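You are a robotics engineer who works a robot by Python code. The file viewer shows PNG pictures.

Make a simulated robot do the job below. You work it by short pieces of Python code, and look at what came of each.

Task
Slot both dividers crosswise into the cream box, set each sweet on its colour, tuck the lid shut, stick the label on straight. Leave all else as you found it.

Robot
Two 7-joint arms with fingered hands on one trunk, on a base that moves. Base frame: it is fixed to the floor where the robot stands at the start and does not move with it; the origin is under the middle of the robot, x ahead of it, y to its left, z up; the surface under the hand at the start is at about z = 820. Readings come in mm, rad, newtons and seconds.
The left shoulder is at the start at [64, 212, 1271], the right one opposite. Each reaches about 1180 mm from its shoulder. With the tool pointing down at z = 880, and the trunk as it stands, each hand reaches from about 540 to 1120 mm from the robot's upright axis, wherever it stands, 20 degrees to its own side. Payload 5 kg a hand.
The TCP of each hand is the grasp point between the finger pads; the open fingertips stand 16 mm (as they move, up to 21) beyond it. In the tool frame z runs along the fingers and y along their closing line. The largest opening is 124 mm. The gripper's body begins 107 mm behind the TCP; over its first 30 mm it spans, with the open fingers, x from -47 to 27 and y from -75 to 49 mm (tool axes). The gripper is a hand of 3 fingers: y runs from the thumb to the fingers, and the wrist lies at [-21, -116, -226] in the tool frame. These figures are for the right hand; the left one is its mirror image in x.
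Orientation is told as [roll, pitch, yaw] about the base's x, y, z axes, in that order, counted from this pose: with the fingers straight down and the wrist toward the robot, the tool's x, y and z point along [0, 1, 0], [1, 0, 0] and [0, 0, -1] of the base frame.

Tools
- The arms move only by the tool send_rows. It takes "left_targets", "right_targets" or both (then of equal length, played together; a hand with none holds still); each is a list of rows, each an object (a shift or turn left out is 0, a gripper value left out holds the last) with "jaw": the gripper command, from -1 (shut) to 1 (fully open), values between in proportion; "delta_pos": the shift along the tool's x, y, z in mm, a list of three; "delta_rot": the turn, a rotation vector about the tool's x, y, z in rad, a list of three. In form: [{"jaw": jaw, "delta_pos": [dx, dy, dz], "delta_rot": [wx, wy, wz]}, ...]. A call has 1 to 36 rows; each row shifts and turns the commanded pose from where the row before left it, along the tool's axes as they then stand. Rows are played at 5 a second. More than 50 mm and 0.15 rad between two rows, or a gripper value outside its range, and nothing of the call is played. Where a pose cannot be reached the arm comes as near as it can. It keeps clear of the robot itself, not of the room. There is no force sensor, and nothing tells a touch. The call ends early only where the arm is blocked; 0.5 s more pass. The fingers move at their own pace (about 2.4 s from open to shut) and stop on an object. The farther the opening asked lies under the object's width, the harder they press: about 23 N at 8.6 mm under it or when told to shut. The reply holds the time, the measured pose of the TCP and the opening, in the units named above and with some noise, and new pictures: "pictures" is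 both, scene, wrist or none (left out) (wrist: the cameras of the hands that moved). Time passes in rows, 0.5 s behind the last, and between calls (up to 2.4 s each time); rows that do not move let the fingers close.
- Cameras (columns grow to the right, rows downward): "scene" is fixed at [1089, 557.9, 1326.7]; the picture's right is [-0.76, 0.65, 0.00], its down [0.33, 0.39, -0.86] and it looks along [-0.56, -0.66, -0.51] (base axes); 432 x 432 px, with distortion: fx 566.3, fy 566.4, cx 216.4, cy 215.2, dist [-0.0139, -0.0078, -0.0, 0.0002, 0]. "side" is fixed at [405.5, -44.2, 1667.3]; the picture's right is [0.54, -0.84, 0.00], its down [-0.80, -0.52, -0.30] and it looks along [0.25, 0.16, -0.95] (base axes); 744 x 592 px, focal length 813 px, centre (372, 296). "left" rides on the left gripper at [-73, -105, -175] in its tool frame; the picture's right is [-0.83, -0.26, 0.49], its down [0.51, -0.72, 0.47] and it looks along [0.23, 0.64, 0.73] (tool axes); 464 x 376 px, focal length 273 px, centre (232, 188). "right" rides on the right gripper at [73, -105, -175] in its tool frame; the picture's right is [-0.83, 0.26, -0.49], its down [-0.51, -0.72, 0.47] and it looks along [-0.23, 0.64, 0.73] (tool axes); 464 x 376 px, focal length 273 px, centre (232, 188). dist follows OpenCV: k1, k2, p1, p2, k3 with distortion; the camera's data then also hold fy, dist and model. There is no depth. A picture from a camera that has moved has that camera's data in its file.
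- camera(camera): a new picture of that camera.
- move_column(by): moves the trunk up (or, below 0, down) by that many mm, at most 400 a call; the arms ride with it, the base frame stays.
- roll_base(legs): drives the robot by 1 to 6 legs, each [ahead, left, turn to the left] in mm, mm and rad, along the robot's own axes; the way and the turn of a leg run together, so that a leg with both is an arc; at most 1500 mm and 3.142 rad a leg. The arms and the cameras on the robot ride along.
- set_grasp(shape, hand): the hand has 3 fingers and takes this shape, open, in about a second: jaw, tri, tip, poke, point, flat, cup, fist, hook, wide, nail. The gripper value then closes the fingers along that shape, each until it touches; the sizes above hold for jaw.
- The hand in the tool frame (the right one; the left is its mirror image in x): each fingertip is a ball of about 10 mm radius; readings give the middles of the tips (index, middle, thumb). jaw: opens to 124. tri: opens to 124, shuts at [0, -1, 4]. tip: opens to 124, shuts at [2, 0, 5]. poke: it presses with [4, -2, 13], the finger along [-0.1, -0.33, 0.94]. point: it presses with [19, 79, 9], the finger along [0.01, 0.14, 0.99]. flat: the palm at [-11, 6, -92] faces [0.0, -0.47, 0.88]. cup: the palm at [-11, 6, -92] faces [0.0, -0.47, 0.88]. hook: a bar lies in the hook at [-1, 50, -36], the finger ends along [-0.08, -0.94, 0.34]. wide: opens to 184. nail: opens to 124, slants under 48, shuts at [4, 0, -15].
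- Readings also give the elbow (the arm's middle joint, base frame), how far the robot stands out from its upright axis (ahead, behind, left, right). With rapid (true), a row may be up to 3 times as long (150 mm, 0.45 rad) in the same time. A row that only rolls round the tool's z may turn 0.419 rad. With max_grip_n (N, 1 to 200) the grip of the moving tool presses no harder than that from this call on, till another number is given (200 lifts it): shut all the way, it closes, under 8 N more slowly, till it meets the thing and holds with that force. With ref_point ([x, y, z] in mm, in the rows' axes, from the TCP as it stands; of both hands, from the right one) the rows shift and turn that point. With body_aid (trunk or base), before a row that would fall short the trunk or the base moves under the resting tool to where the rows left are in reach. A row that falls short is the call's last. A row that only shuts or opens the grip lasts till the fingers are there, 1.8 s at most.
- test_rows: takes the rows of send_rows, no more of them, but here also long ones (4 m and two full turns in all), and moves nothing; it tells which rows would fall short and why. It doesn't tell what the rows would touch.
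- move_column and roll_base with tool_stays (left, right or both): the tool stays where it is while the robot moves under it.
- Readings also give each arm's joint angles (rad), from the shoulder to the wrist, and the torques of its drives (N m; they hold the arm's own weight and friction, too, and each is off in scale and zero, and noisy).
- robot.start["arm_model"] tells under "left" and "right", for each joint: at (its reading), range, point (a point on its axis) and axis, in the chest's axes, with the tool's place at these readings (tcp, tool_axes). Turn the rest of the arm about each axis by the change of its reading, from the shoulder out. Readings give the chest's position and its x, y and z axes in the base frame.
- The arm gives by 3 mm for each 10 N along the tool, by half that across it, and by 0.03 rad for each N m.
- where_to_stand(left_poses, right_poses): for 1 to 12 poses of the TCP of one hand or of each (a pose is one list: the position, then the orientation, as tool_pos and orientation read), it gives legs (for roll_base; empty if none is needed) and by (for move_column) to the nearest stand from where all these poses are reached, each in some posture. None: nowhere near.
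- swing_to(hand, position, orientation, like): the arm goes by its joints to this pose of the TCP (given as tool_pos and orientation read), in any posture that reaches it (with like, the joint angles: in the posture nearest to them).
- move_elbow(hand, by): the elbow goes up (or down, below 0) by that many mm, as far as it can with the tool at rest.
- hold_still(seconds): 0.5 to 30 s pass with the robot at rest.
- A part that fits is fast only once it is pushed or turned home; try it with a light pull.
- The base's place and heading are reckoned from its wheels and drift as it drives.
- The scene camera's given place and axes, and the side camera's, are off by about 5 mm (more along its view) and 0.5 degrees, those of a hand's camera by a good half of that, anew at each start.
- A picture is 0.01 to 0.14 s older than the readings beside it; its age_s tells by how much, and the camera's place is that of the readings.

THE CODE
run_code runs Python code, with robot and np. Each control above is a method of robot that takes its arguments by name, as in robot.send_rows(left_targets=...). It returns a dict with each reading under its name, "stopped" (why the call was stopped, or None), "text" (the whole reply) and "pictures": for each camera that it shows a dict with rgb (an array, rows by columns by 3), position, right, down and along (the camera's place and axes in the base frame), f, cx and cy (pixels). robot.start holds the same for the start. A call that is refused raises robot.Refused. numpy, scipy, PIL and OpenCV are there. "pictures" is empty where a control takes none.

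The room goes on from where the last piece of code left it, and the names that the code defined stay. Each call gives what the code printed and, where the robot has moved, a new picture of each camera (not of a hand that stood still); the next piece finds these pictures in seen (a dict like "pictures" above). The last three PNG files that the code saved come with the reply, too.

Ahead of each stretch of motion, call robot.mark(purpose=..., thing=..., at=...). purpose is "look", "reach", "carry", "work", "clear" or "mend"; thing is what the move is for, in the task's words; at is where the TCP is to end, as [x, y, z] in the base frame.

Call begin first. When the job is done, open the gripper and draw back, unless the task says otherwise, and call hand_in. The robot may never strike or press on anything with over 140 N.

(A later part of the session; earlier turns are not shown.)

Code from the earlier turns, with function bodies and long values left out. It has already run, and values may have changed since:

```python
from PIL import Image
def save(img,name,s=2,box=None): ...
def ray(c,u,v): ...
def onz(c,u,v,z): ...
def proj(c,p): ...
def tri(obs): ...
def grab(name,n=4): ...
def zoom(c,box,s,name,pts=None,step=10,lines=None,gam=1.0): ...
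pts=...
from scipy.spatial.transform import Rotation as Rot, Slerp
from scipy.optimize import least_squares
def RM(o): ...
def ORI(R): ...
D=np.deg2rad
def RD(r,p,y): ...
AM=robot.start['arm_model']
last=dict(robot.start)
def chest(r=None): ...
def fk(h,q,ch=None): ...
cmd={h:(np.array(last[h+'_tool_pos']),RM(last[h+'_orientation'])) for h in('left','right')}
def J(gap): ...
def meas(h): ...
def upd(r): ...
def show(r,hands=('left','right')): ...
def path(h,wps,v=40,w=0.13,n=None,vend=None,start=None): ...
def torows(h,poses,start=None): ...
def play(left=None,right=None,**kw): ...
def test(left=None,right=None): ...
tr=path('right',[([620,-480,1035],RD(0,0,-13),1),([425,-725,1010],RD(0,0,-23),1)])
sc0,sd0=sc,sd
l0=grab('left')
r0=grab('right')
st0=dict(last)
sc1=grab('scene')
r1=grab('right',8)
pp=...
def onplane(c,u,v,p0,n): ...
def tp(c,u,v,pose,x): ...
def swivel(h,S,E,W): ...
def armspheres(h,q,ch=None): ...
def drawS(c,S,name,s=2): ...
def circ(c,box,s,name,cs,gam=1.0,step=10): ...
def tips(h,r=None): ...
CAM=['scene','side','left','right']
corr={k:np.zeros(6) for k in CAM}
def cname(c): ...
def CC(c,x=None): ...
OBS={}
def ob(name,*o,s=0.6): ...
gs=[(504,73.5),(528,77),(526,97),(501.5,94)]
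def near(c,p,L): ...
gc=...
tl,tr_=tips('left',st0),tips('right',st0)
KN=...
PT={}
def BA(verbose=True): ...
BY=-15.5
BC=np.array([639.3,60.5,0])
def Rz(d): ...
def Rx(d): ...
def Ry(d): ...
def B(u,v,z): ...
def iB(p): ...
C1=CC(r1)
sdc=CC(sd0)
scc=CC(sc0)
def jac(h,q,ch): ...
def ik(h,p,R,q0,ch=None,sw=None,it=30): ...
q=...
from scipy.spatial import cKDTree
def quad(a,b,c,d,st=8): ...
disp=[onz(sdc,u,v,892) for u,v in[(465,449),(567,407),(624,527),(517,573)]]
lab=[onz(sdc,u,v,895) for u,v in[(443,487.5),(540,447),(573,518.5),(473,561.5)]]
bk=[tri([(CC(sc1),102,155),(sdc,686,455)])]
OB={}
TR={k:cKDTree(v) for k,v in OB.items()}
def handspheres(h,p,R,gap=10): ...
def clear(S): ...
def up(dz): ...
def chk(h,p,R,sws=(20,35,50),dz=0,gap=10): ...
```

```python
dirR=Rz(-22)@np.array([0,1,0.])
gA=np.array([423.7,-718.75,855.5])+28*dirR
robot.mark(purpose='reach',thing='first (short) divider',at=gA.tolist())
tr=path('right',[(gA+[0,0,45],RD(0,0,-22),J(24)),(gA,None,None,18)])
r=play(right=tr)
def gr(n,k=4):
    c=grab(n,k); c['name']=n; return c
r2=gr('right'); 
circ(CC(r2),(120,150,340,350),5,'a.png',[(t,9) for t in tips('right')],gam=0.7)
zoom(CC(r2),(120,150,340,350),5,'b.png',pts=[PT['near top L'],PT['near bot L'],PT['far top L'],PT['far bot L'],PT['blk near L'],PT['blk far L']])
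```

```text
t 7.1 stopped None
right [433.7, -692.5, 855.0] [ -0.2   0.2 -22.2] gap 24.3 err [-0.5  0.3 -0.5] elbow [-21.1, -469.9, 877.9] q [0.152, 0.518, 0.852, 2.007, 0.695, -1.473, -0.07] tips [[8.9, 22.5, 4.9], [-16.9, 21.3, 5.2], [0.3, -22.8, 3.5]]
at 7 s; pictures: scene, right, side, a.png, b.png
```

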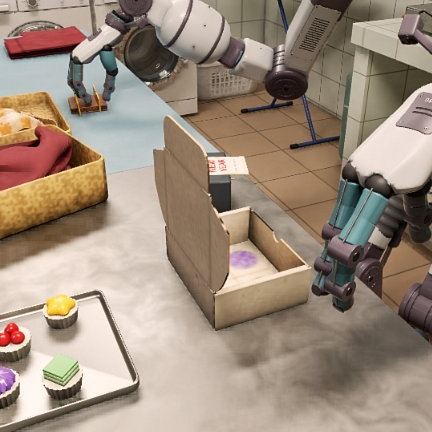

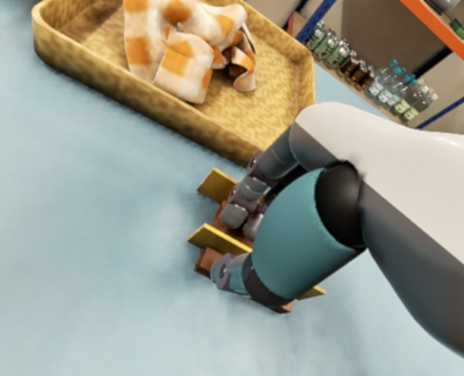

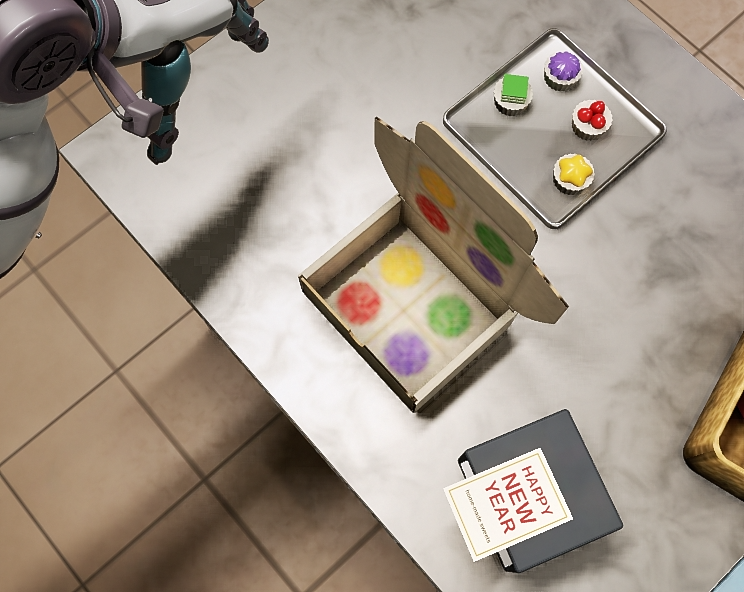

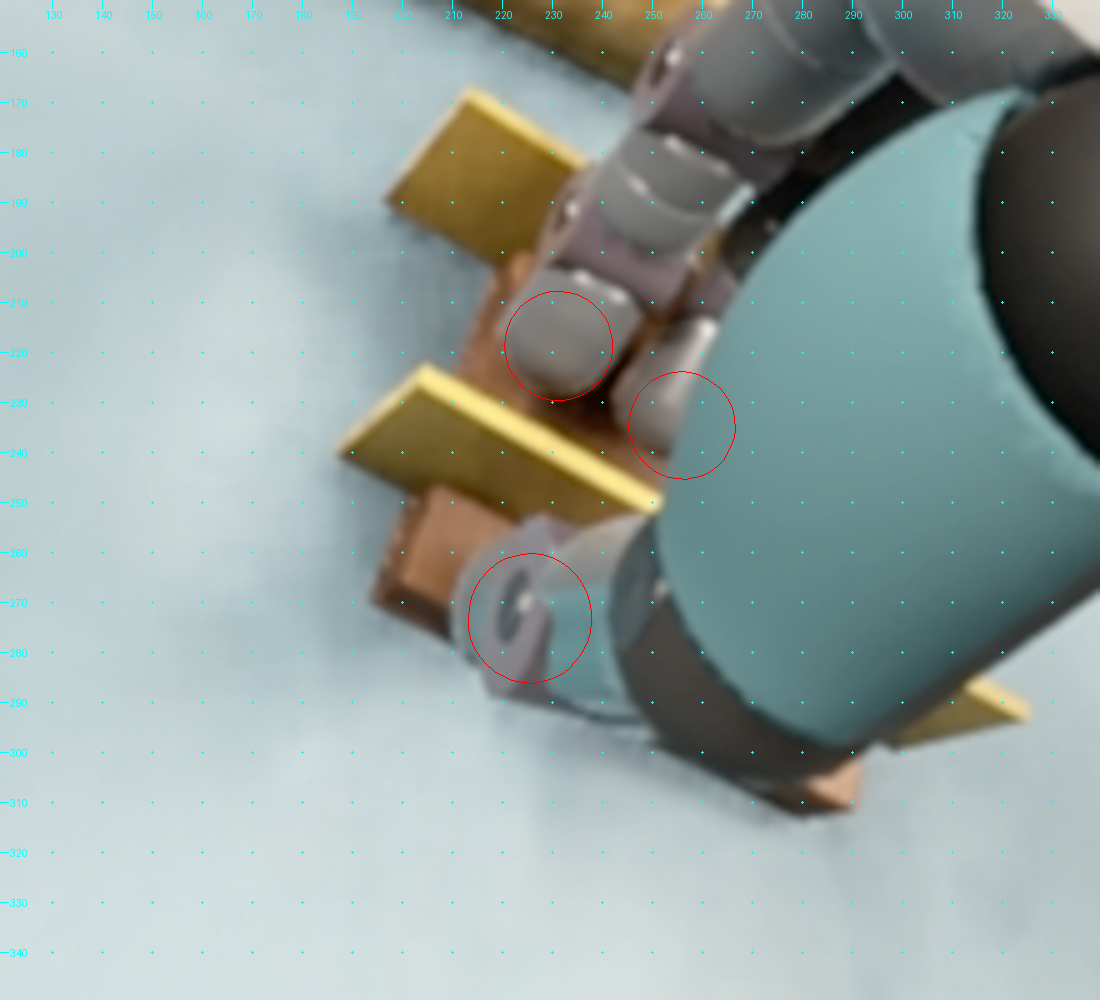

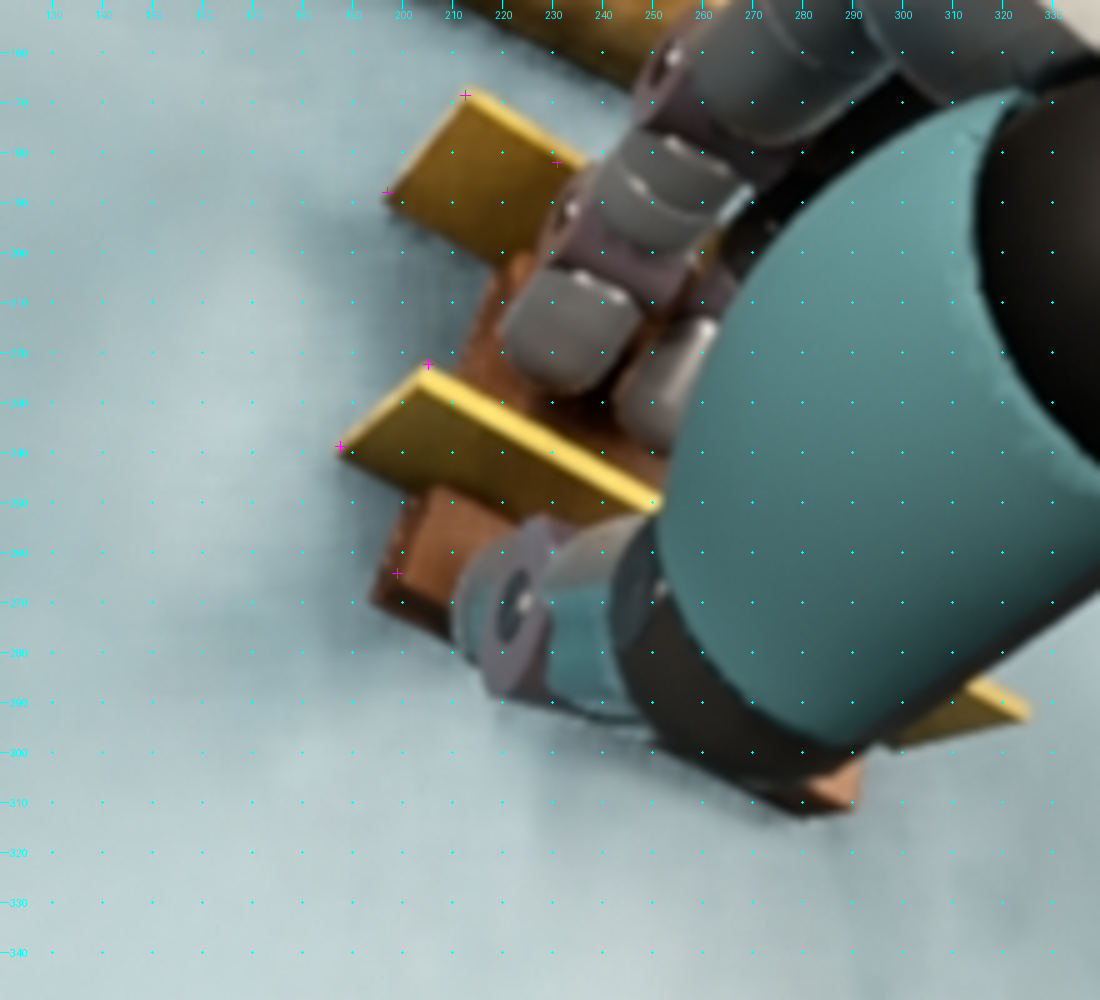

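```python
ob('near top L',(r2,204.3,223.2));ob('near bot L',(r2,187,240));ob('far top L',(r2,213,168));ob('far bot L',(r2,196.5,189.7));ob('blk near L',(r2,199.3,266))
ob('near top R',(r2,325.5,292.7))
OBS.pop('near top R')
BA(False)
C2=CC(r2); pm,Rm=meas('right')
for k in['near top L','near bot L']: print(k,PT[k],Rm.T@(PT[k]-pm))
print(Rm.T@(onz(C2,325.5,292.7,PT['near top L'][2])-pm))
robot.mark(purpose='reach',thing='first (short) divider',at=gA.tolist())
p,R=cmd['right']
r=play(right=[(p,R,-1)],max_grip_n=10)
r3=gr('right'); zoom(CC(r3),(160,180,340,330),6,'a.png')
```

```text
scene [ 3.9 -0.6  5.6] [0.0, -0.51, 0.02]
side [-0.4 -3.3 -4.1] [0.01, 0.24, 0.15]
left [ 3.3 -2.7  1.1] [-0.23, 0.1, 0.28]
right [-2.  -1.6  2.2] [-0.13, -0.07, -0.04]
rms 0.4281030995729407
near top L [ 445.7 -663.8  859.7] [31.1  0.3 -4.8]
near bot L [ 445.1 -664.4  824.1] [30.4  0.  30.7]
[-87.9  -0.8  -4.3]
t 8.7 stopped None
right [433.8, -692.6, 855.3] [ -0.2   0.2 -22.2] gap 2.4 err [-0.4  0.2 -0.2] elbow [-21.1, -469.9, 877.9] q [0.152, 0.518, 0.853, 2.007, 0.695, -1.473, -0.07] tips [[7.5, 9.5, 3.5], [-15.4, 8.3, 4.8], [-0.3, -11.4, 3.0]]
at 9 s; pictures: scene, right, side, a.png
```

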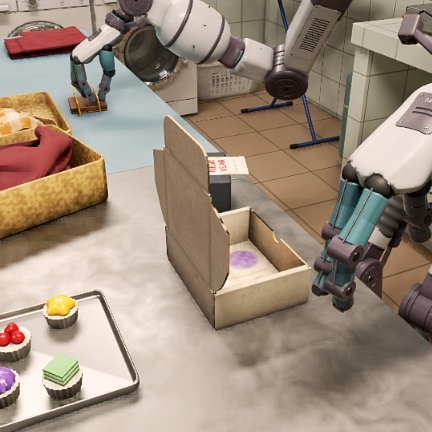

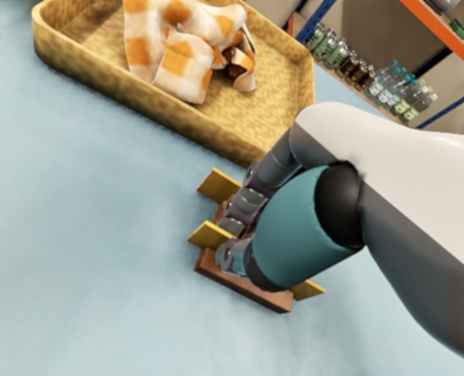

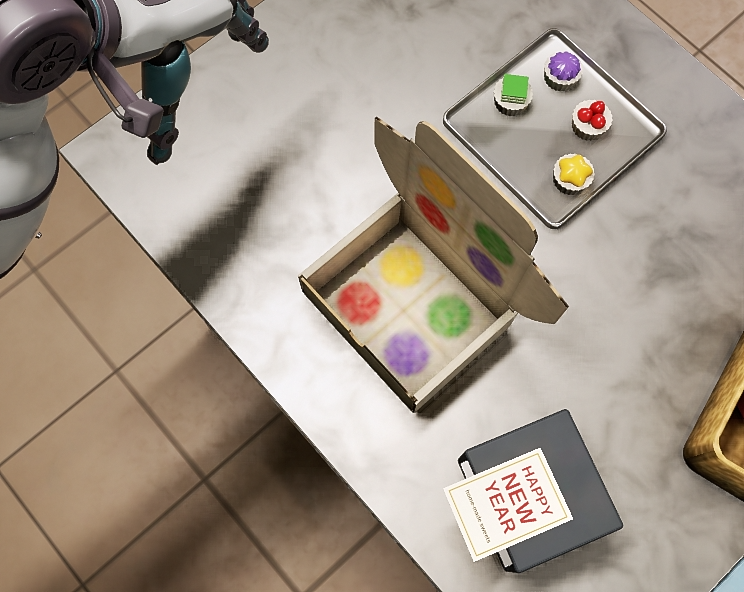

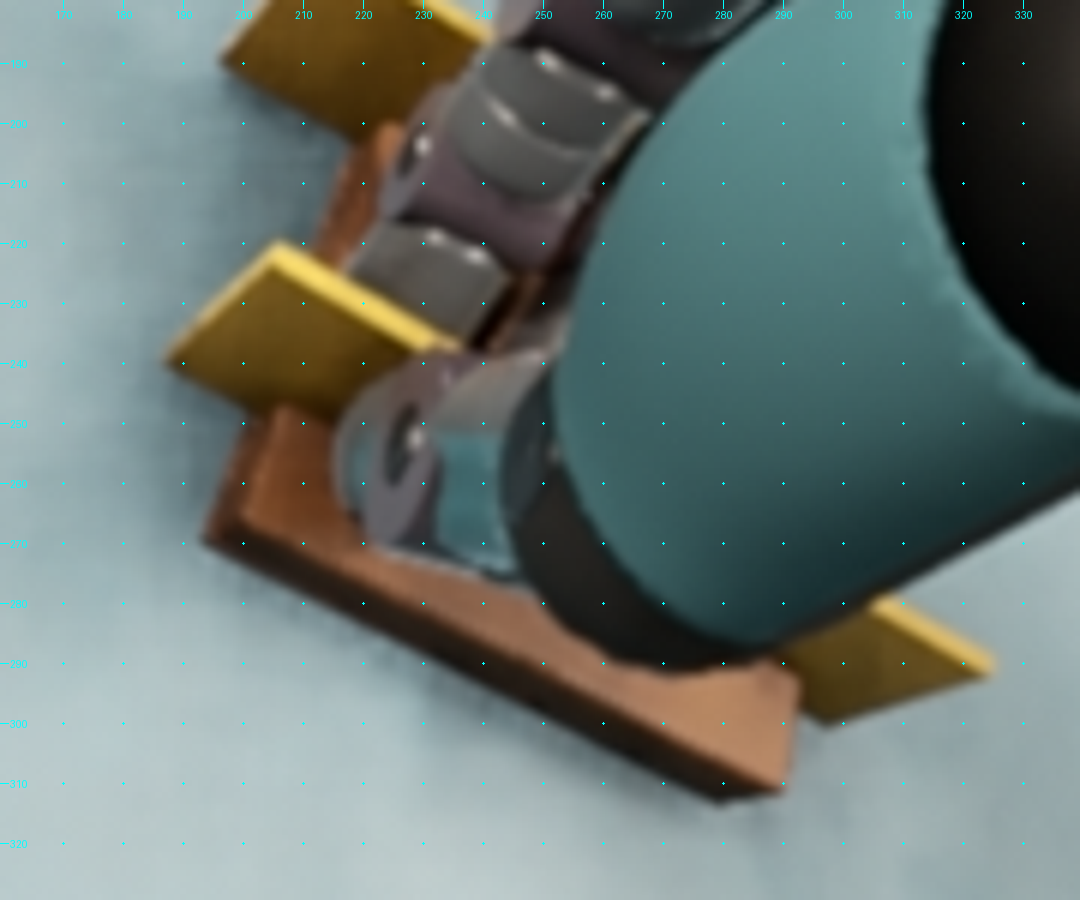

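```python
robot.mark(purpose='carry',thing='first (short) divider',at=(gA+[0,0,22]).tolist())
r=play(right=path('right',[(gA+[0,0,22],None,None,10)]))
r4=gr('right'); zoom(CC(r4),(160,180,340,330),6,'a.png')
```

```text
t 9.8 stopped None
right [432.2, -692.3, 878.9] [ -0.2   0.2 -22.2] gap 2.3 err [-2.   0.5  1.4] elbow [-18.8, -482.4, 883.0] q [0.157, 0.543, 0.869, 2.03, 0.712, -1.513, -0.051] tips [[9.2, 7.8, 3.0], [-15.4, 8.3, 4.8], [0.4, -10.4, 3.1]]
at 10 s; pictures: scene, right, side, a.png
```

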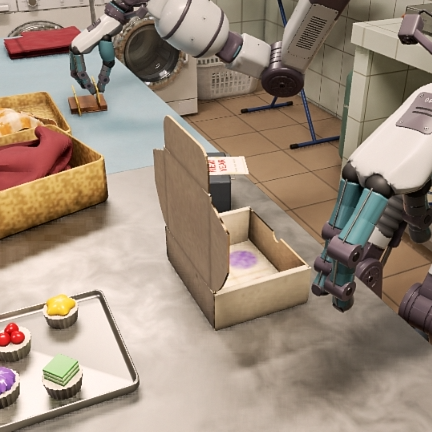

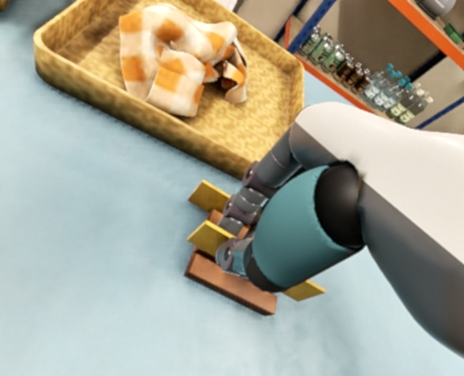

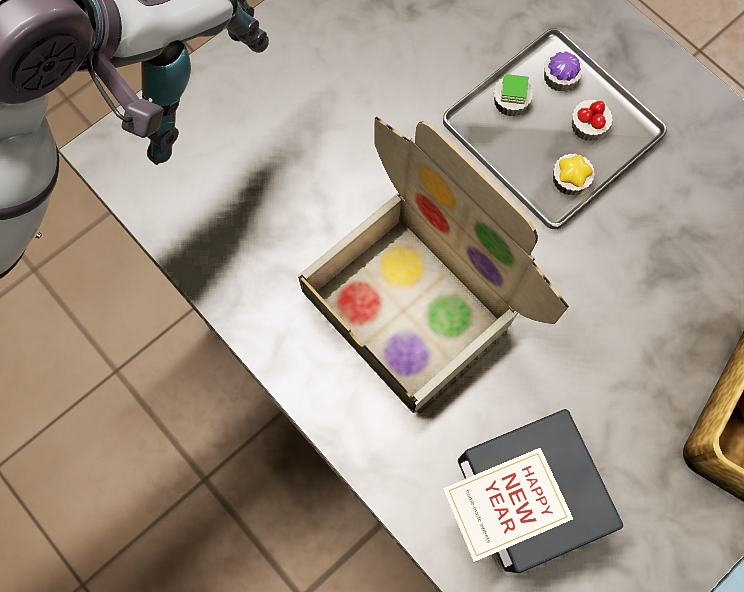

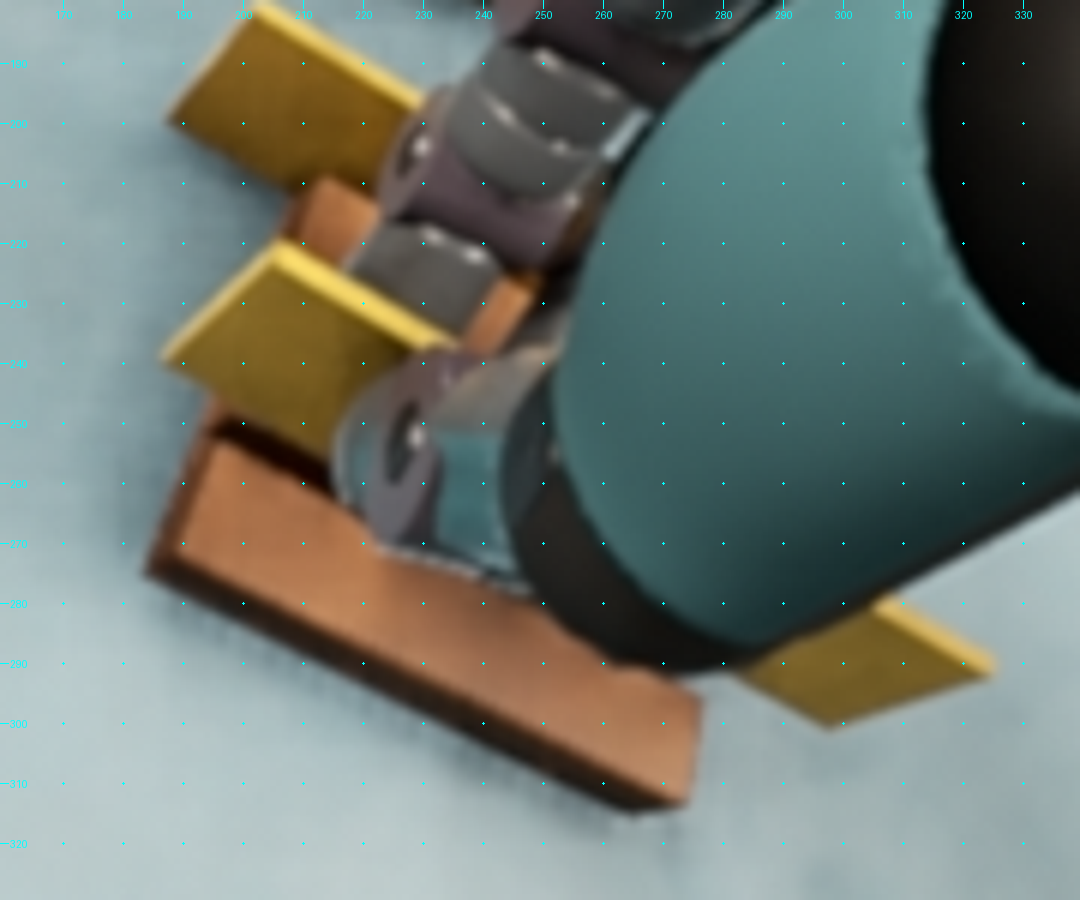

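```python
robot.mark(purpose='carry',thing='first (short) divider',at=(gA+[0,0,122]).tolist())
r=upd(robot.move_column(by=100)); print(r['text'])
for h in cmd: cmd[h]=meas(h)
def chkpath(h,tr,sws=(20,35),gap=10,every=2,extra=None):
    for sw in sws:
        q=np.array(last[h+'_joint angles']);worst={};emax=0
        for p,R,j in tr[::every]+[tr[-1]]:
            q,e=ik(h,p,R,q,None,sw);emax=max(e,emax)
            for k,v in clear(armspheres(h,q)).items(): worst[k]=min(worst.get(k,999),v)
        print(h,'sw',sw,'arm',{k:v for k,v in worst.items() if v<80},'e',round(emax,1))
    worst={}
    for p,R,j in tr:
        S=handspheres(h,p,R,gap)+[(p+R@np.array(c,float),rr) for c,rr in (extra or [])]
        for k,v in clear(S).items(): worst[k]=min(worst.get(k,999),v)
    print(h,'hand',{k:v for k,v in worst.items() if v<60})
tr=path('right',[([490,-330,1000],RD(0,0,25)),(B(-60,-55,975),RD(0,0,BY+85)),(B(-30,0,930),RD(0,0,BY+90),None,25)])
print(len(tr));test(right=tr);chkpath('right',tr,extra=[((x,0,z),2) for x in range(-88,32,7) for z in(-5,30)])
```

```text
t: 11.6
left_tool_pos: [671.8, 306.7, 1105.9]
left_orientation: [0.002, 0.001, -0.001]
left_finger_gap: 123.7
left_shape: jaw
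left_fingertips: [[-8.7, 70.9, 4.4], [15.9, 71.9, 4.6], [0.4, -72.1, 2.3]]
left_joint angles: [0.658, 0.552, -0.155, 1.979, 0.525, -1.737, 0.339]
left_joint torques: [26.15, 16.48, 6.03, 11.4, 0.11, 1.31, -0.08]
left_elbow: [243.9, 459.6, 1044.9]
right_tool_pos: [432.6, -693.3, 978.5]
right_orientation: [-0.004, 0.003, -0.387]
right_finger_gap: 2.3
right_shape: jaw
right_fingertips: [[9.2, 7.8, 3.0], [-15.4, 8.3, 4.8], [0.4, -10.4, 3.1]]
right_joint angles: [-0.089, 0.628, 0.731, 1.937, 0.684, -1.447, 0.035]
right_joint torques: [9.42, 27.02, 7.38, 8.85, 0.63, 1.39, 0.32]
right_elbow: [-49.9, -509.9, 1007.6]
trunk travel left (down, up): [-563.0, 1.0]
robot x, y, heading: [-5.9, -0.2, 0.003]
stands out: [767.0, 260.0, 546.0, 743.0]
chest position: [-15.5, 0.4, 1380.8]
chest axes: [[0.9927, 0.0, -0.1203], [0.0, 1.0, 0.0], [0.1203, 0.0, 0.9927]]
24
every row is in reach
right fingertips at the last pose, as now bent (base frame): [[603.0, 80.0, 928.0], [628.0, 74.0, 928.0], [607.0, 60.0, 929.0]]
right sw 20 arm {'disp': 70, 'lid': 49} e 0.0
right sw 35 arm {'lid': 49} e 0.0
right hand {'lid': 9, 'walls': 20}
at 12 s; pictures: scene, right, left, side
```

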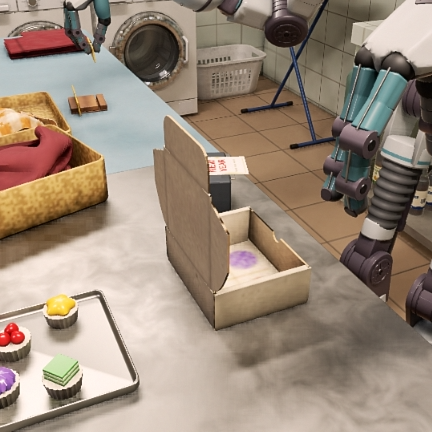

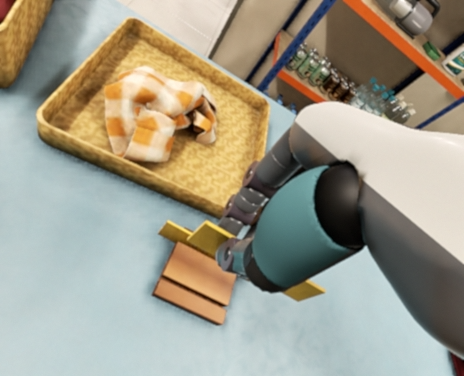

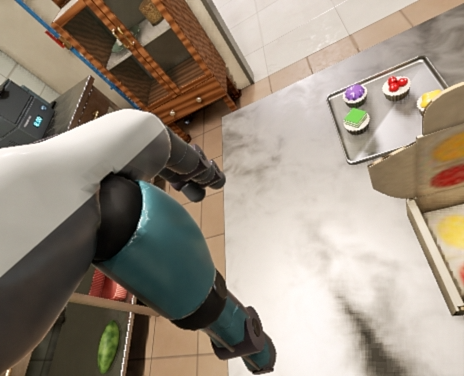

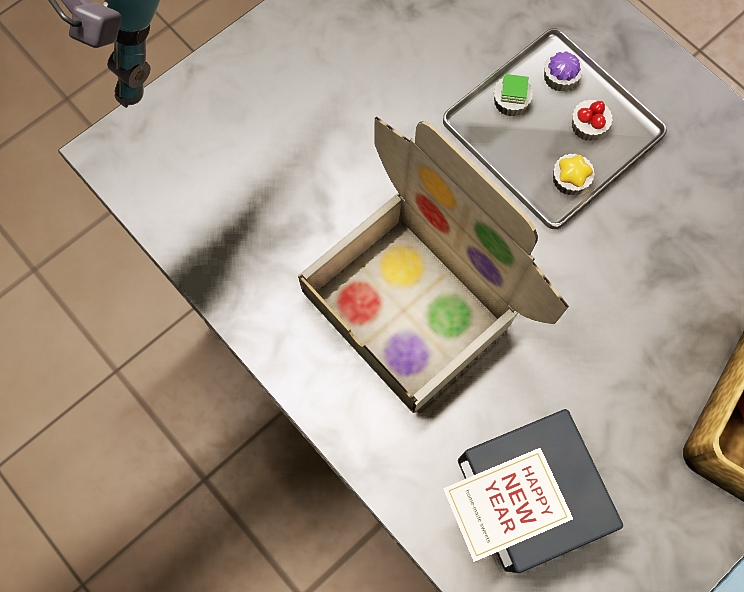

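```python
sc2=grab('scene',8); r5=gr('right',6); l1=gr('left'); st2=dict(last); sd2=grab('side')
robot.mark(purpose='carry',thing='first (short) divider',at=B(-30,0,930).tolist())
r=play(right=tr)
sc3=grab('scene',6); r6=gr('right',6); sd3=grab('side',6); l2=gr('left'); st3=dict(last)
zoom(CC(r6),(120,120,370,360),5,'a.png')
zoom(CC(sd3),(290,190,520,420),5,'b.png')
zoom(CC(sc3),(190,120,320,300),7,'c.png')
```

```text
t 16.7 stopped None
right [611.0, 70.8, 933.0] [ 0.1 -0.2 74.8] gap 1.7 err [0.6 2.3 3. ] elbow [271.9, -291.1, 988.4] q [0.663, 0.213, -0.588, 1.717, 0.869, -1.485, -0.546] tips [[9.0, 7.2, 4.2], [-15.7, 5.2, 3.3], [0.3, -7.0, 1.2]]
at 17 s; pictures: scene, right, side, a.png, b.png, c.png
```

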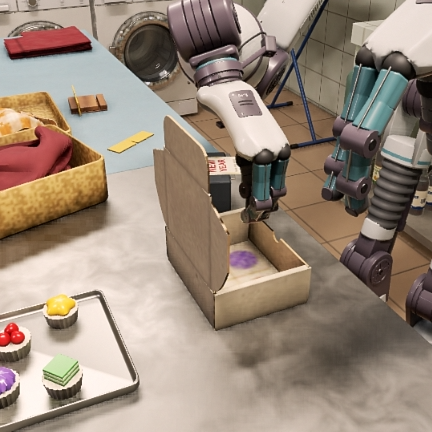

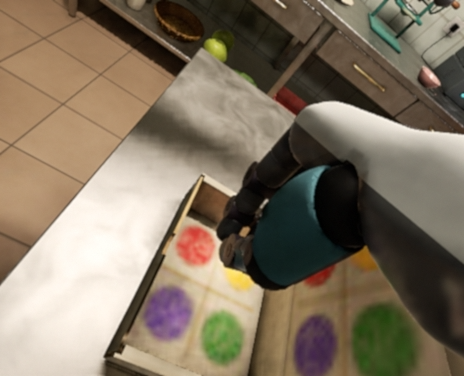

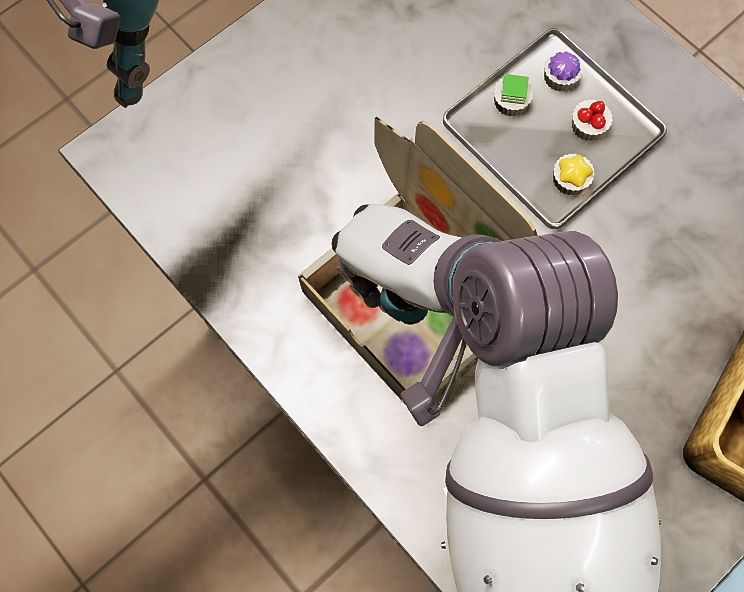

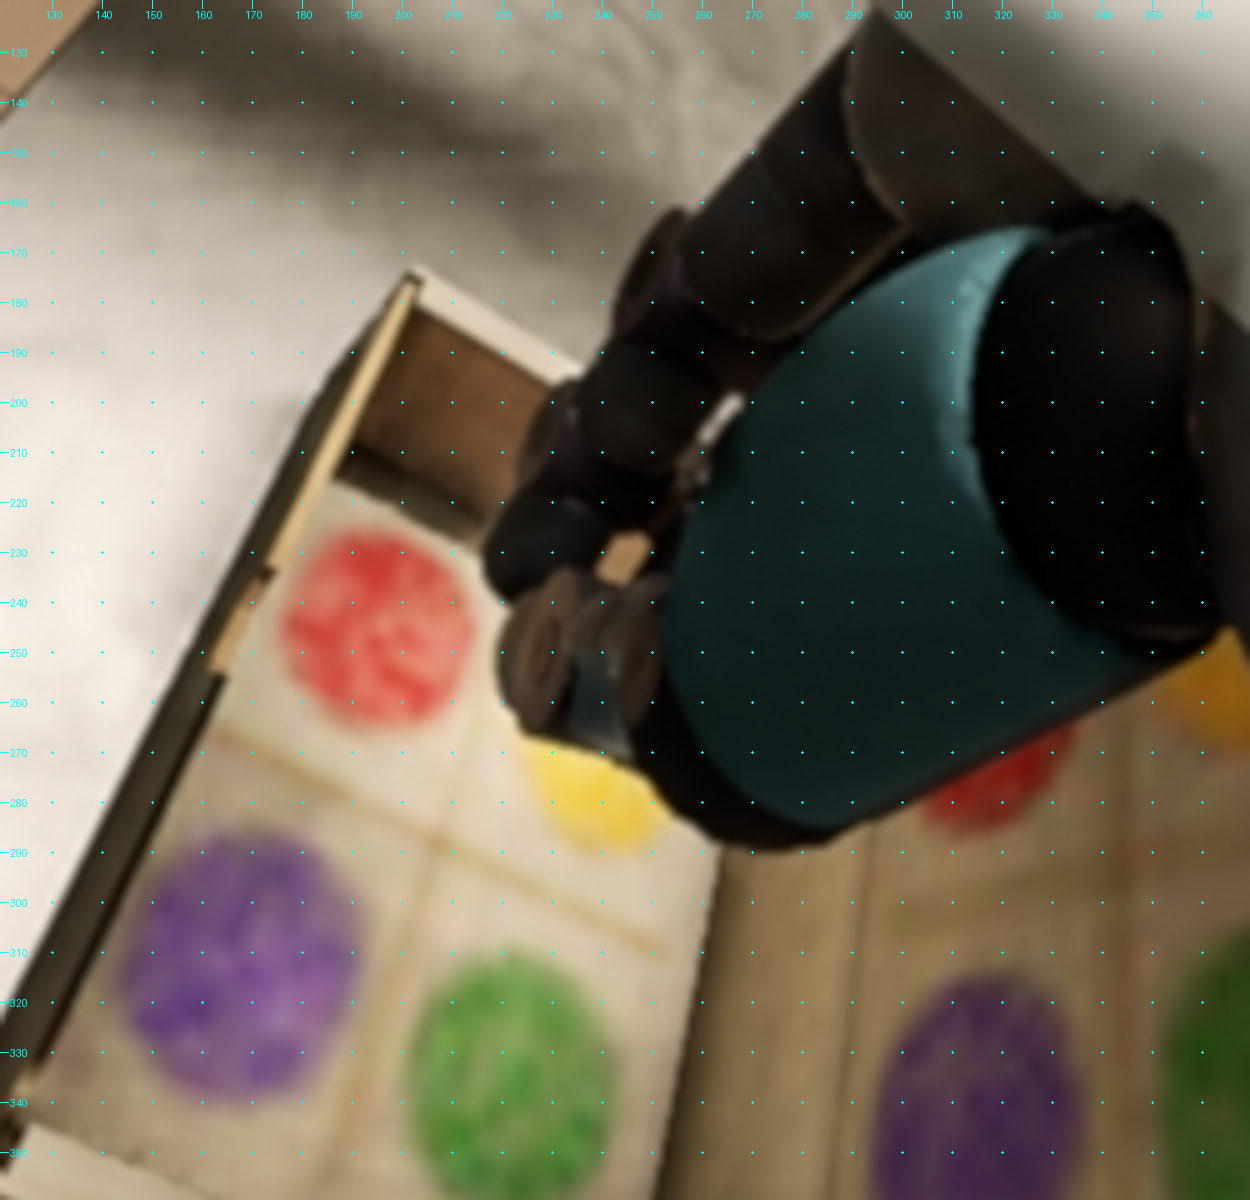

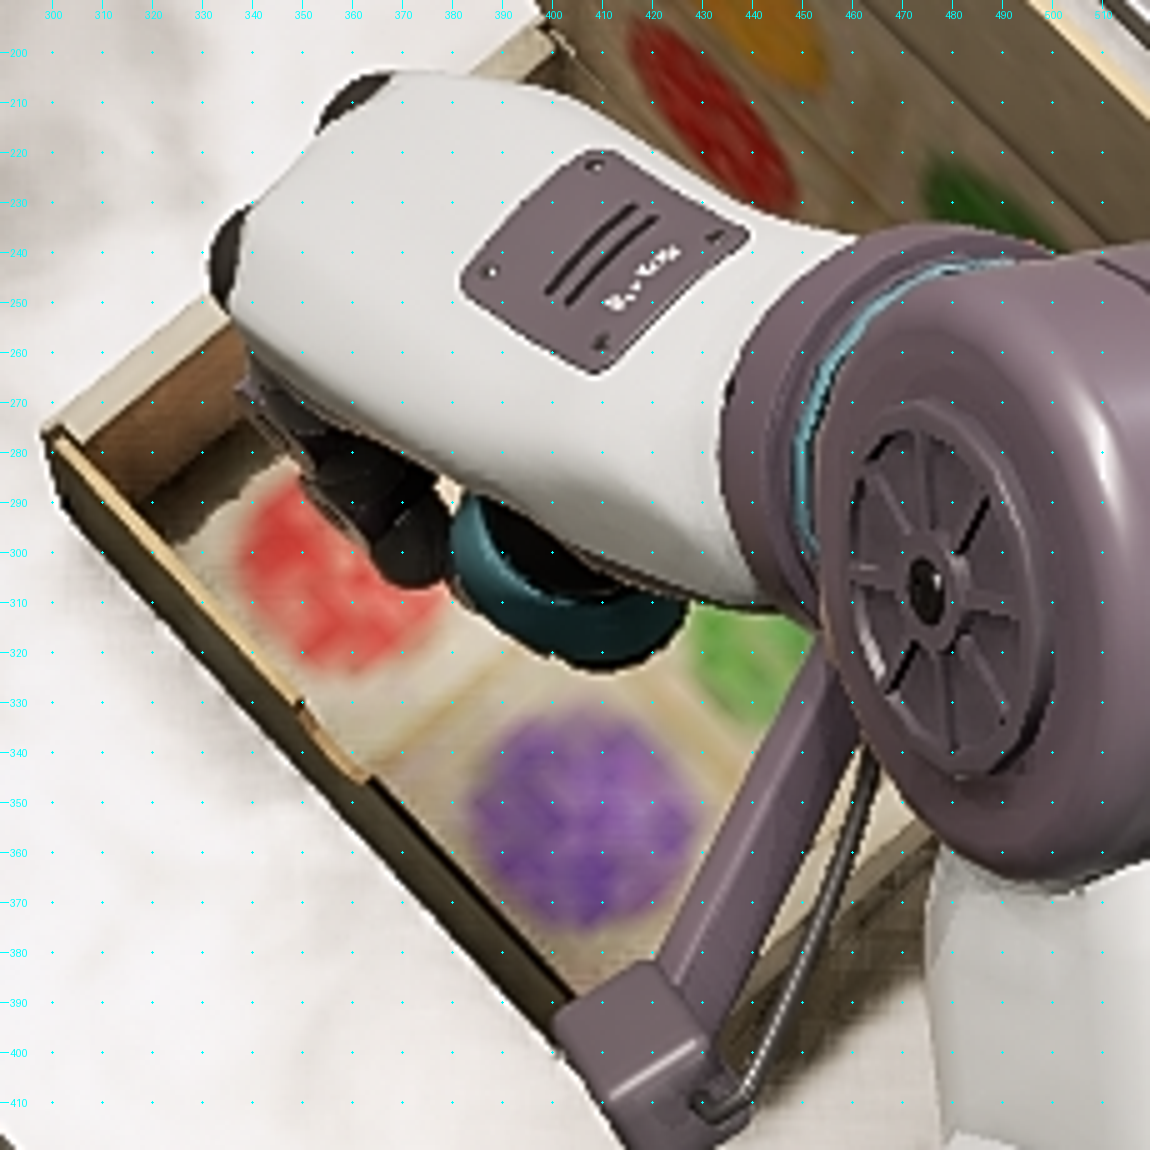

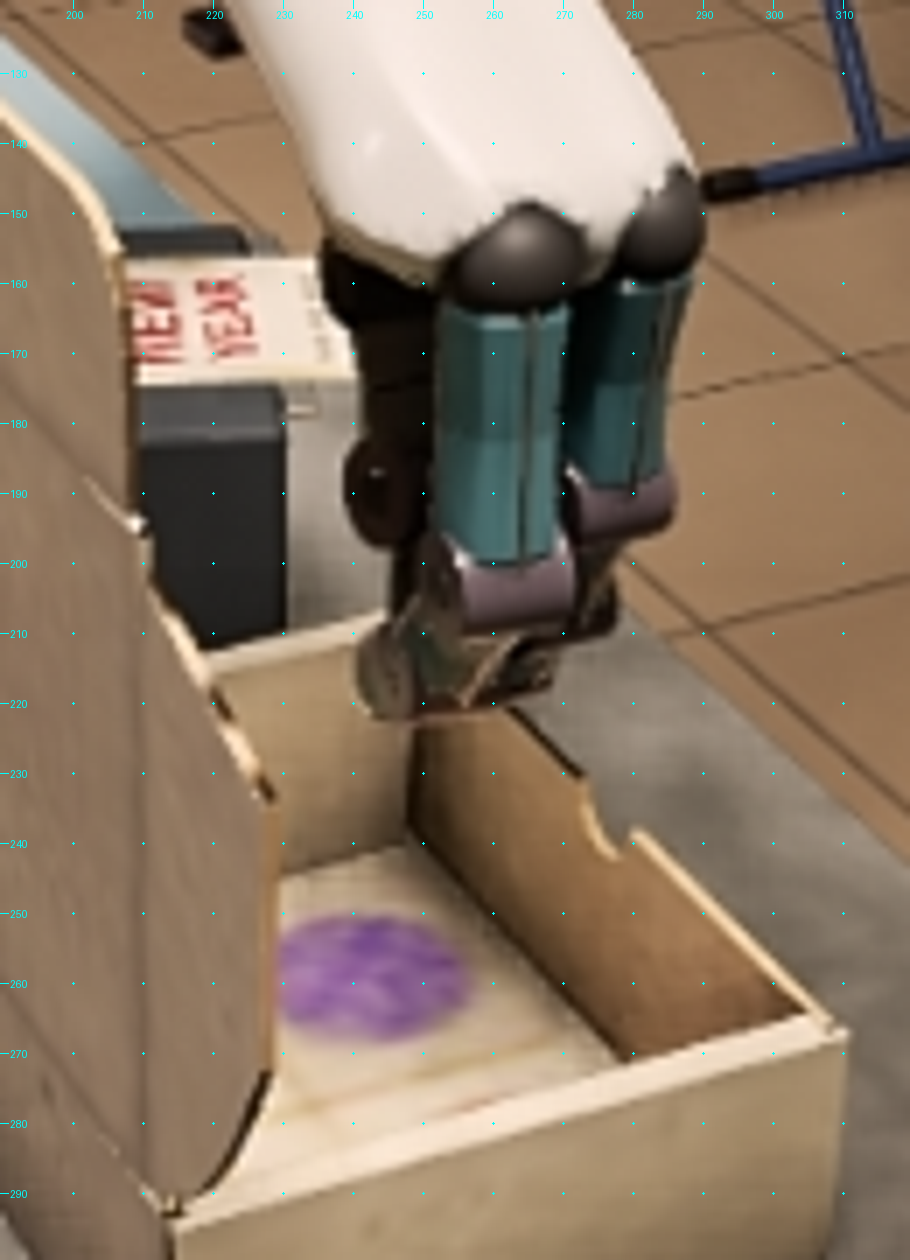

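```python
print([repr(j) for p,R,j in tr])
print(np.array([p for p,R,j in tr[:12]]))
print('lies at',onz(CC(sc3),131,141,822))
ims=[Image.fromarray(c['rgb']).crop((170,190,340,320)).resize((680,520),Image.BICUBIC) for c in(r2,r3,r4,r5)]
W=Image.new('RGB',(1360,1040))
for i,im in enumerate(ims): W.paste(im,((i%2)*680,(i//2)*520))
W.save('a.png')
zoom(CC(sc2),(55,0,135,80),12,'b.png')
zoom(CC(sc3),(55,75,175,175),10,'c.png')
```

```text
['-1.0', '-1.0', '-1.0', '-1.0', '-1.0', '-1.0', '-1.0', '-1.0', '-1.0', '-1.0', '-1.0', '-1.0', '-1.0', '-1.0', '-1.0', '-1.0', '-1.0', '-1.0', '-1.0', '-1.0', '-1.0', '-1.0', '-1.0', '-1.0']
[[ 434.6 -678.2  980.3]
 [ 438.6 -647.9  983.7]
 [ 443.9 -610.2  987.5]
 [ 449.4 -572.5  990.7]
 [ 455.2 -534.8  993.4]
 [ 461.1 -497.2  995.7]
 [ 467.3 -459.6  997.4]
 [ 473.6 -422.1  998.7]
 [ 480.2 -384.6  999.6]
 [ 486.9 -347.1 1000. ]
 [ 493.7 -309.2  999.9]
 [ 500.6 -268.6  999.3]]
lies at [ 482.7 -462.2  822. ]
at 17 s; pictures: a.png, b.png, c.png
```

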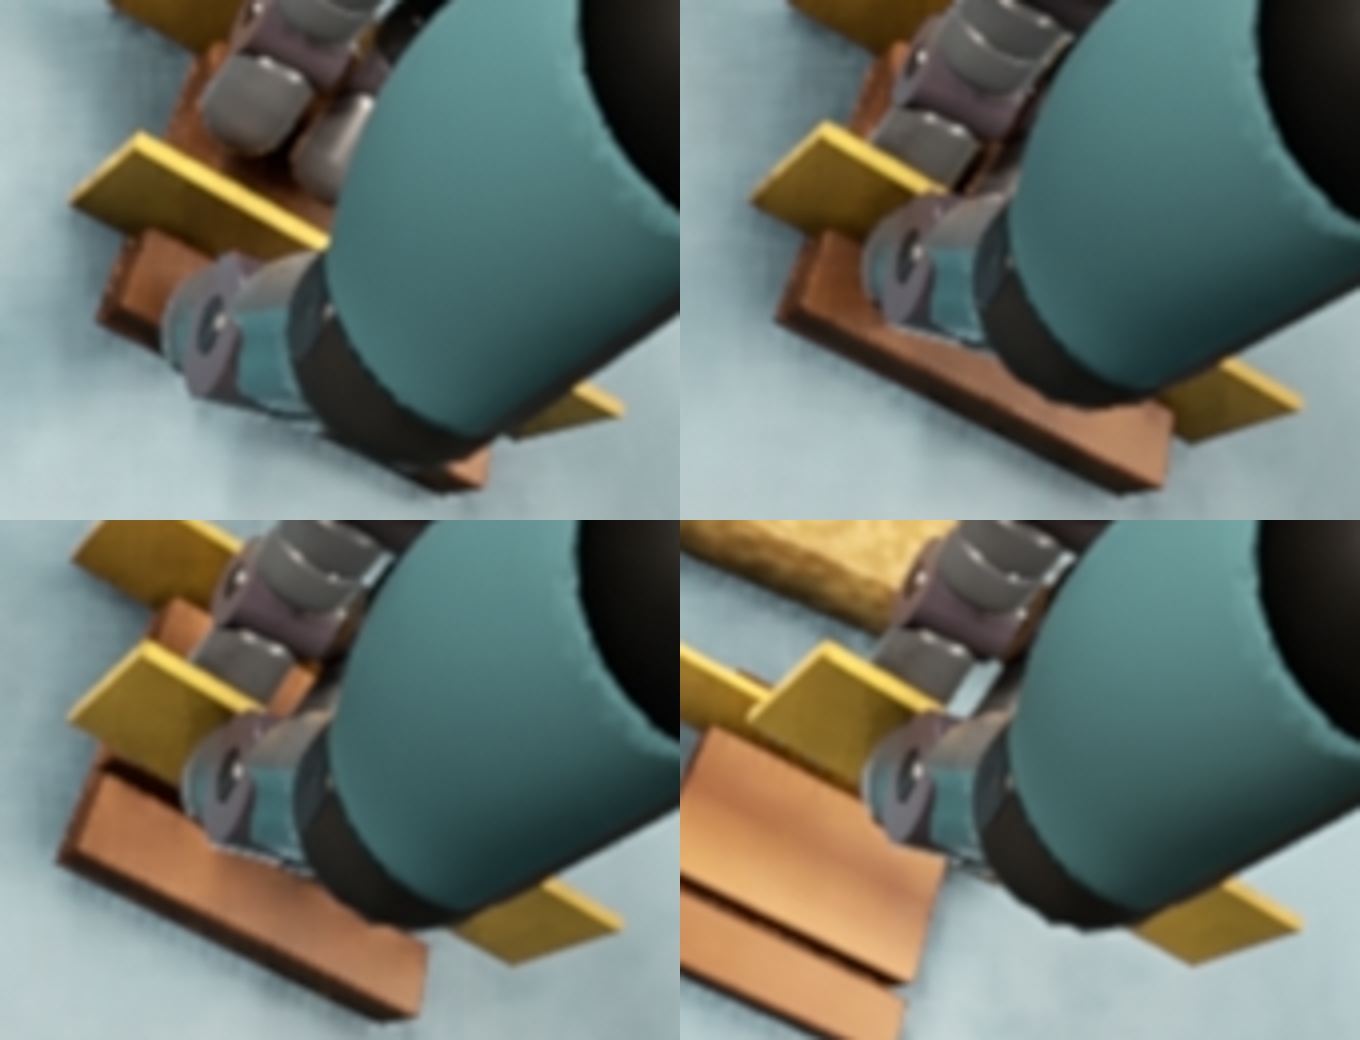

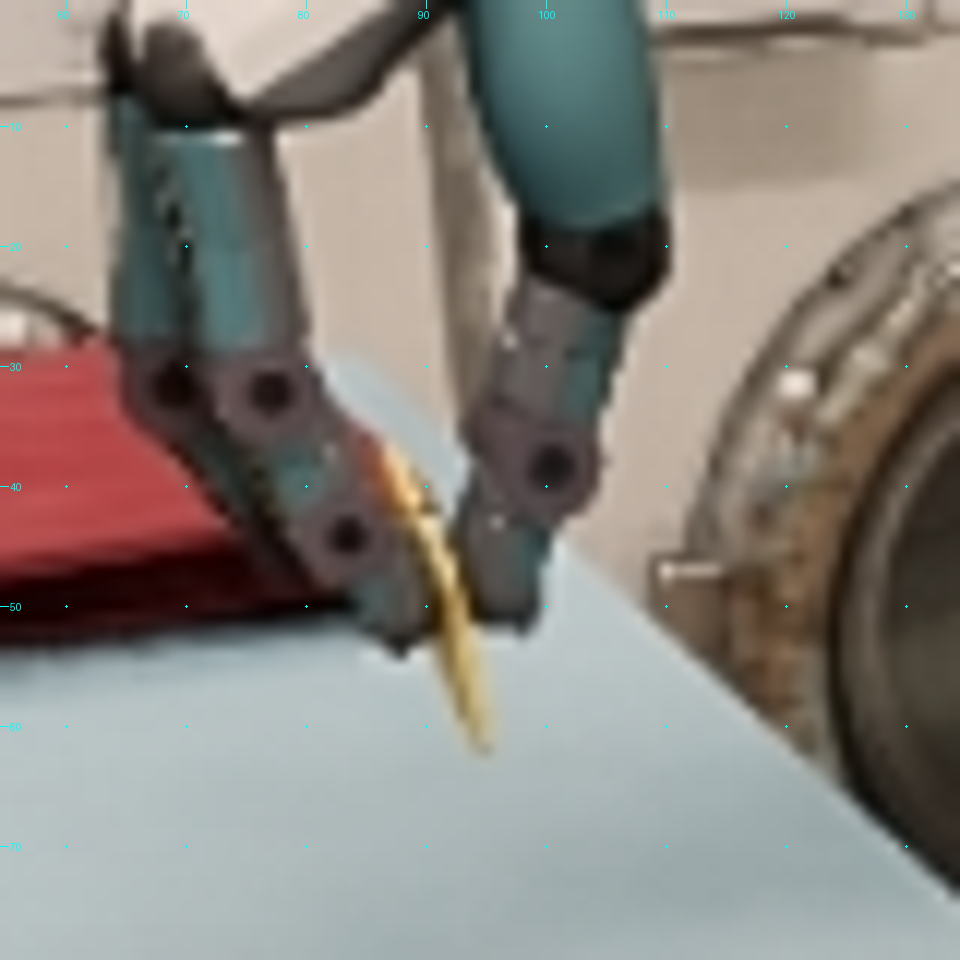

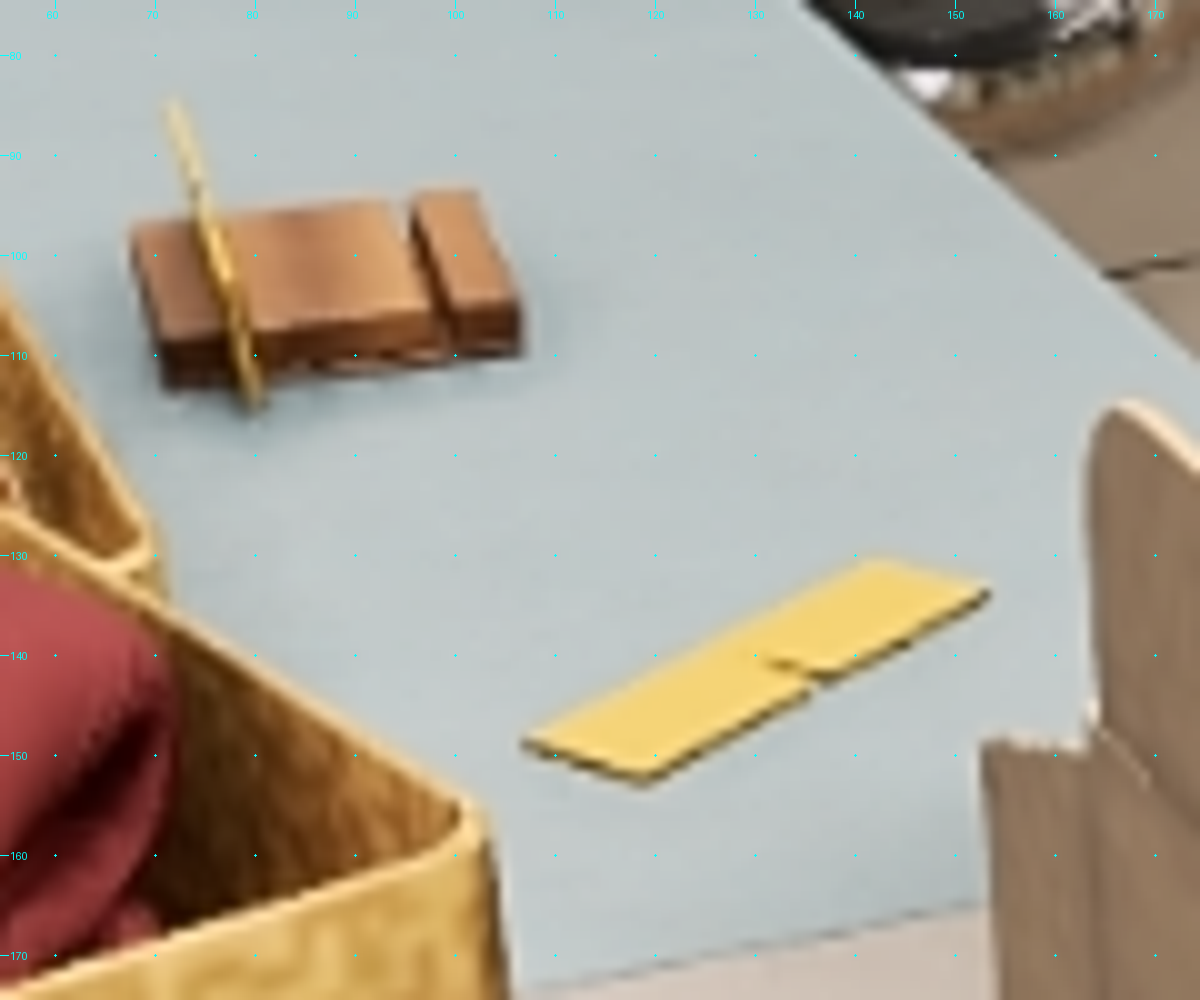

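```python
from scipy.ndimage import gaussian_filter, map_coordinates
def projN(c,P):
    q=np.asarray(P,float)-c['position']; z=q@c['along']; x=q@c['right']/z; y=q@c['down']/z
    if 'dist' in c:
        k1,k2,p1,p2,k3=c['dist']; r2_=x*x+y*y; s=1+k1*r2_+k2*r2_**2+k3*r2_**3
        x,y=x*s+2*p1*x*y+p2*(r2_+2*x*x), y*s+p1*(r2_+2*y*y)+2*p2*x*y
    return np.stack([c['cx']+c['f']*x,c['cy']+c.get('fy',c['f'])*y],-1)
def edges(c,a,b,n=12,w=3.0,ch=None,sign=0):
    """sub-pixel edge points near the image segment a-b"""
    img=c['rgb'].astype(float); a=np.array(a,float);b=np.array(b,float); t=(b-a)/np.linalg.norm(b-a); nn=np.array([-t[1],t[0]]); out=[]
    s=np.arange(-w-1,w+1.01,0.1)
    for f in np.linspace(0,1,n):
        p=a+(b-a)*f; prof=[]
        for k in range(3):
            prof.append(np.mean([map_coordinates(img[...,k],[p[1]+o*t[1]+s*nn[1],p[0]+o*t[0]+s*nn[0]],order=3,prefilter=True) for o in(-.7,0,.7)],0))
        prof=np.array(prof); g=np.gradient(gaussian_filter(prof,(0,3)),axis=1)
        g=np.linalg.norm(g,axis=0) if ch is None else (np.abs(np.array(ch)@g) if sign==0 else sign*(np.array(ch)@g))
        i=10+np.argmax(g[10:-10]); out.append(p+nn*s[i])
    return np.array(out)
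def fitline(P):
    m=P.mean(0); d=np.linalg.svd(P-m)[2][0]; return m,d
def isect(l1,l2):
    t=np.linalg.solve(np.c_[l1[1],-l2[1]],l2[0]-l1[0]); return l1[0]+t[0]*l1[1]
# plate model: x length, y thickness, z height (0 = edge in the hand, H = far edge)
def plate_fit(obs,x0,L,H=35,T=3):
    def res(x):
        R=Rot.from_rotvec(x[3:6]).as_matrix(); out=[]
        for c,pose,(sx,sy,sz),uv,s in obs:
            q=x[:3]+R@np.array([sx*L/2,sy*T/2,sz*H]); out+=list((proj(c,pose[0]+pose[1]@q)-uv)/s)
        return np.array(out)
    s=least_squares(res,x0,x_scale=[1,1,1,.01,.01,.01]); return s.x,res(s.x)
pose2=(np.array(st2['right_tool_pos']),RM(st2['right_orientation']))
C5=CC(r5); S2=CC(sc2)
obs=[(C5,pose2,(1,0,0),(205.3,221),.5),(C5,pose2,(1,-1,1),(186.7,239.5),.5),(C5,pose2,(-1,0,0),(325.3,290.7),.5),(C5,pose2,(-1,-1,1),(298,300.7),.5)]
x,e=plate_fit(obs,[-28,0,-5,0,0,0],119); print(x[:3],np.rad2deg(x[3:]),e)
def platelines(pose,x,L,H=35,T=3):
    R=Rot.from_rotvec(x[3:6]).as_matrix(); f=lambda a,b,c:pose[0]+pose[1]@(x[:3]+R@np.array([a*L/2,b*T/2,c*H]))
    return [[f(-1,b,0),f(1,b,0),f(1,b,1),f(-1,b,1),f(-1,b,0)] for b in(-1,1)]
zoom(S2,(75,25,110,70),22,'a.png',lines=platelines(pose2,x,119),step=5)
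zoom(C5,(170,190,340,320),7,'b.png',lines=platelines(pose2,x,119))
S3=CC(sc3)
cs=[onz(S3,*uv,823) for uv in[(106.3,148.5),(142.3,129.8),(153.7,133.3),(119,152.3),(135.8,142.8)]]; print(np.array(cs))
```

```text
[-27.9   2.2  -0.8] [ 1.8 -0.5  1.3] [-0.3 -0.   0.4  0.   0.5 -0.1 -0.6  0.1]
[[ 546.6 -460.4  823. ]
 [ 428.6 -498.5  823. ]
 [ 420.4 -463.9  823. ]
 [ 536.  -425.4  823. ]
 [ 481.2 -444.8  823. ]]
at 17 s; pictures: a.png, b.png
```

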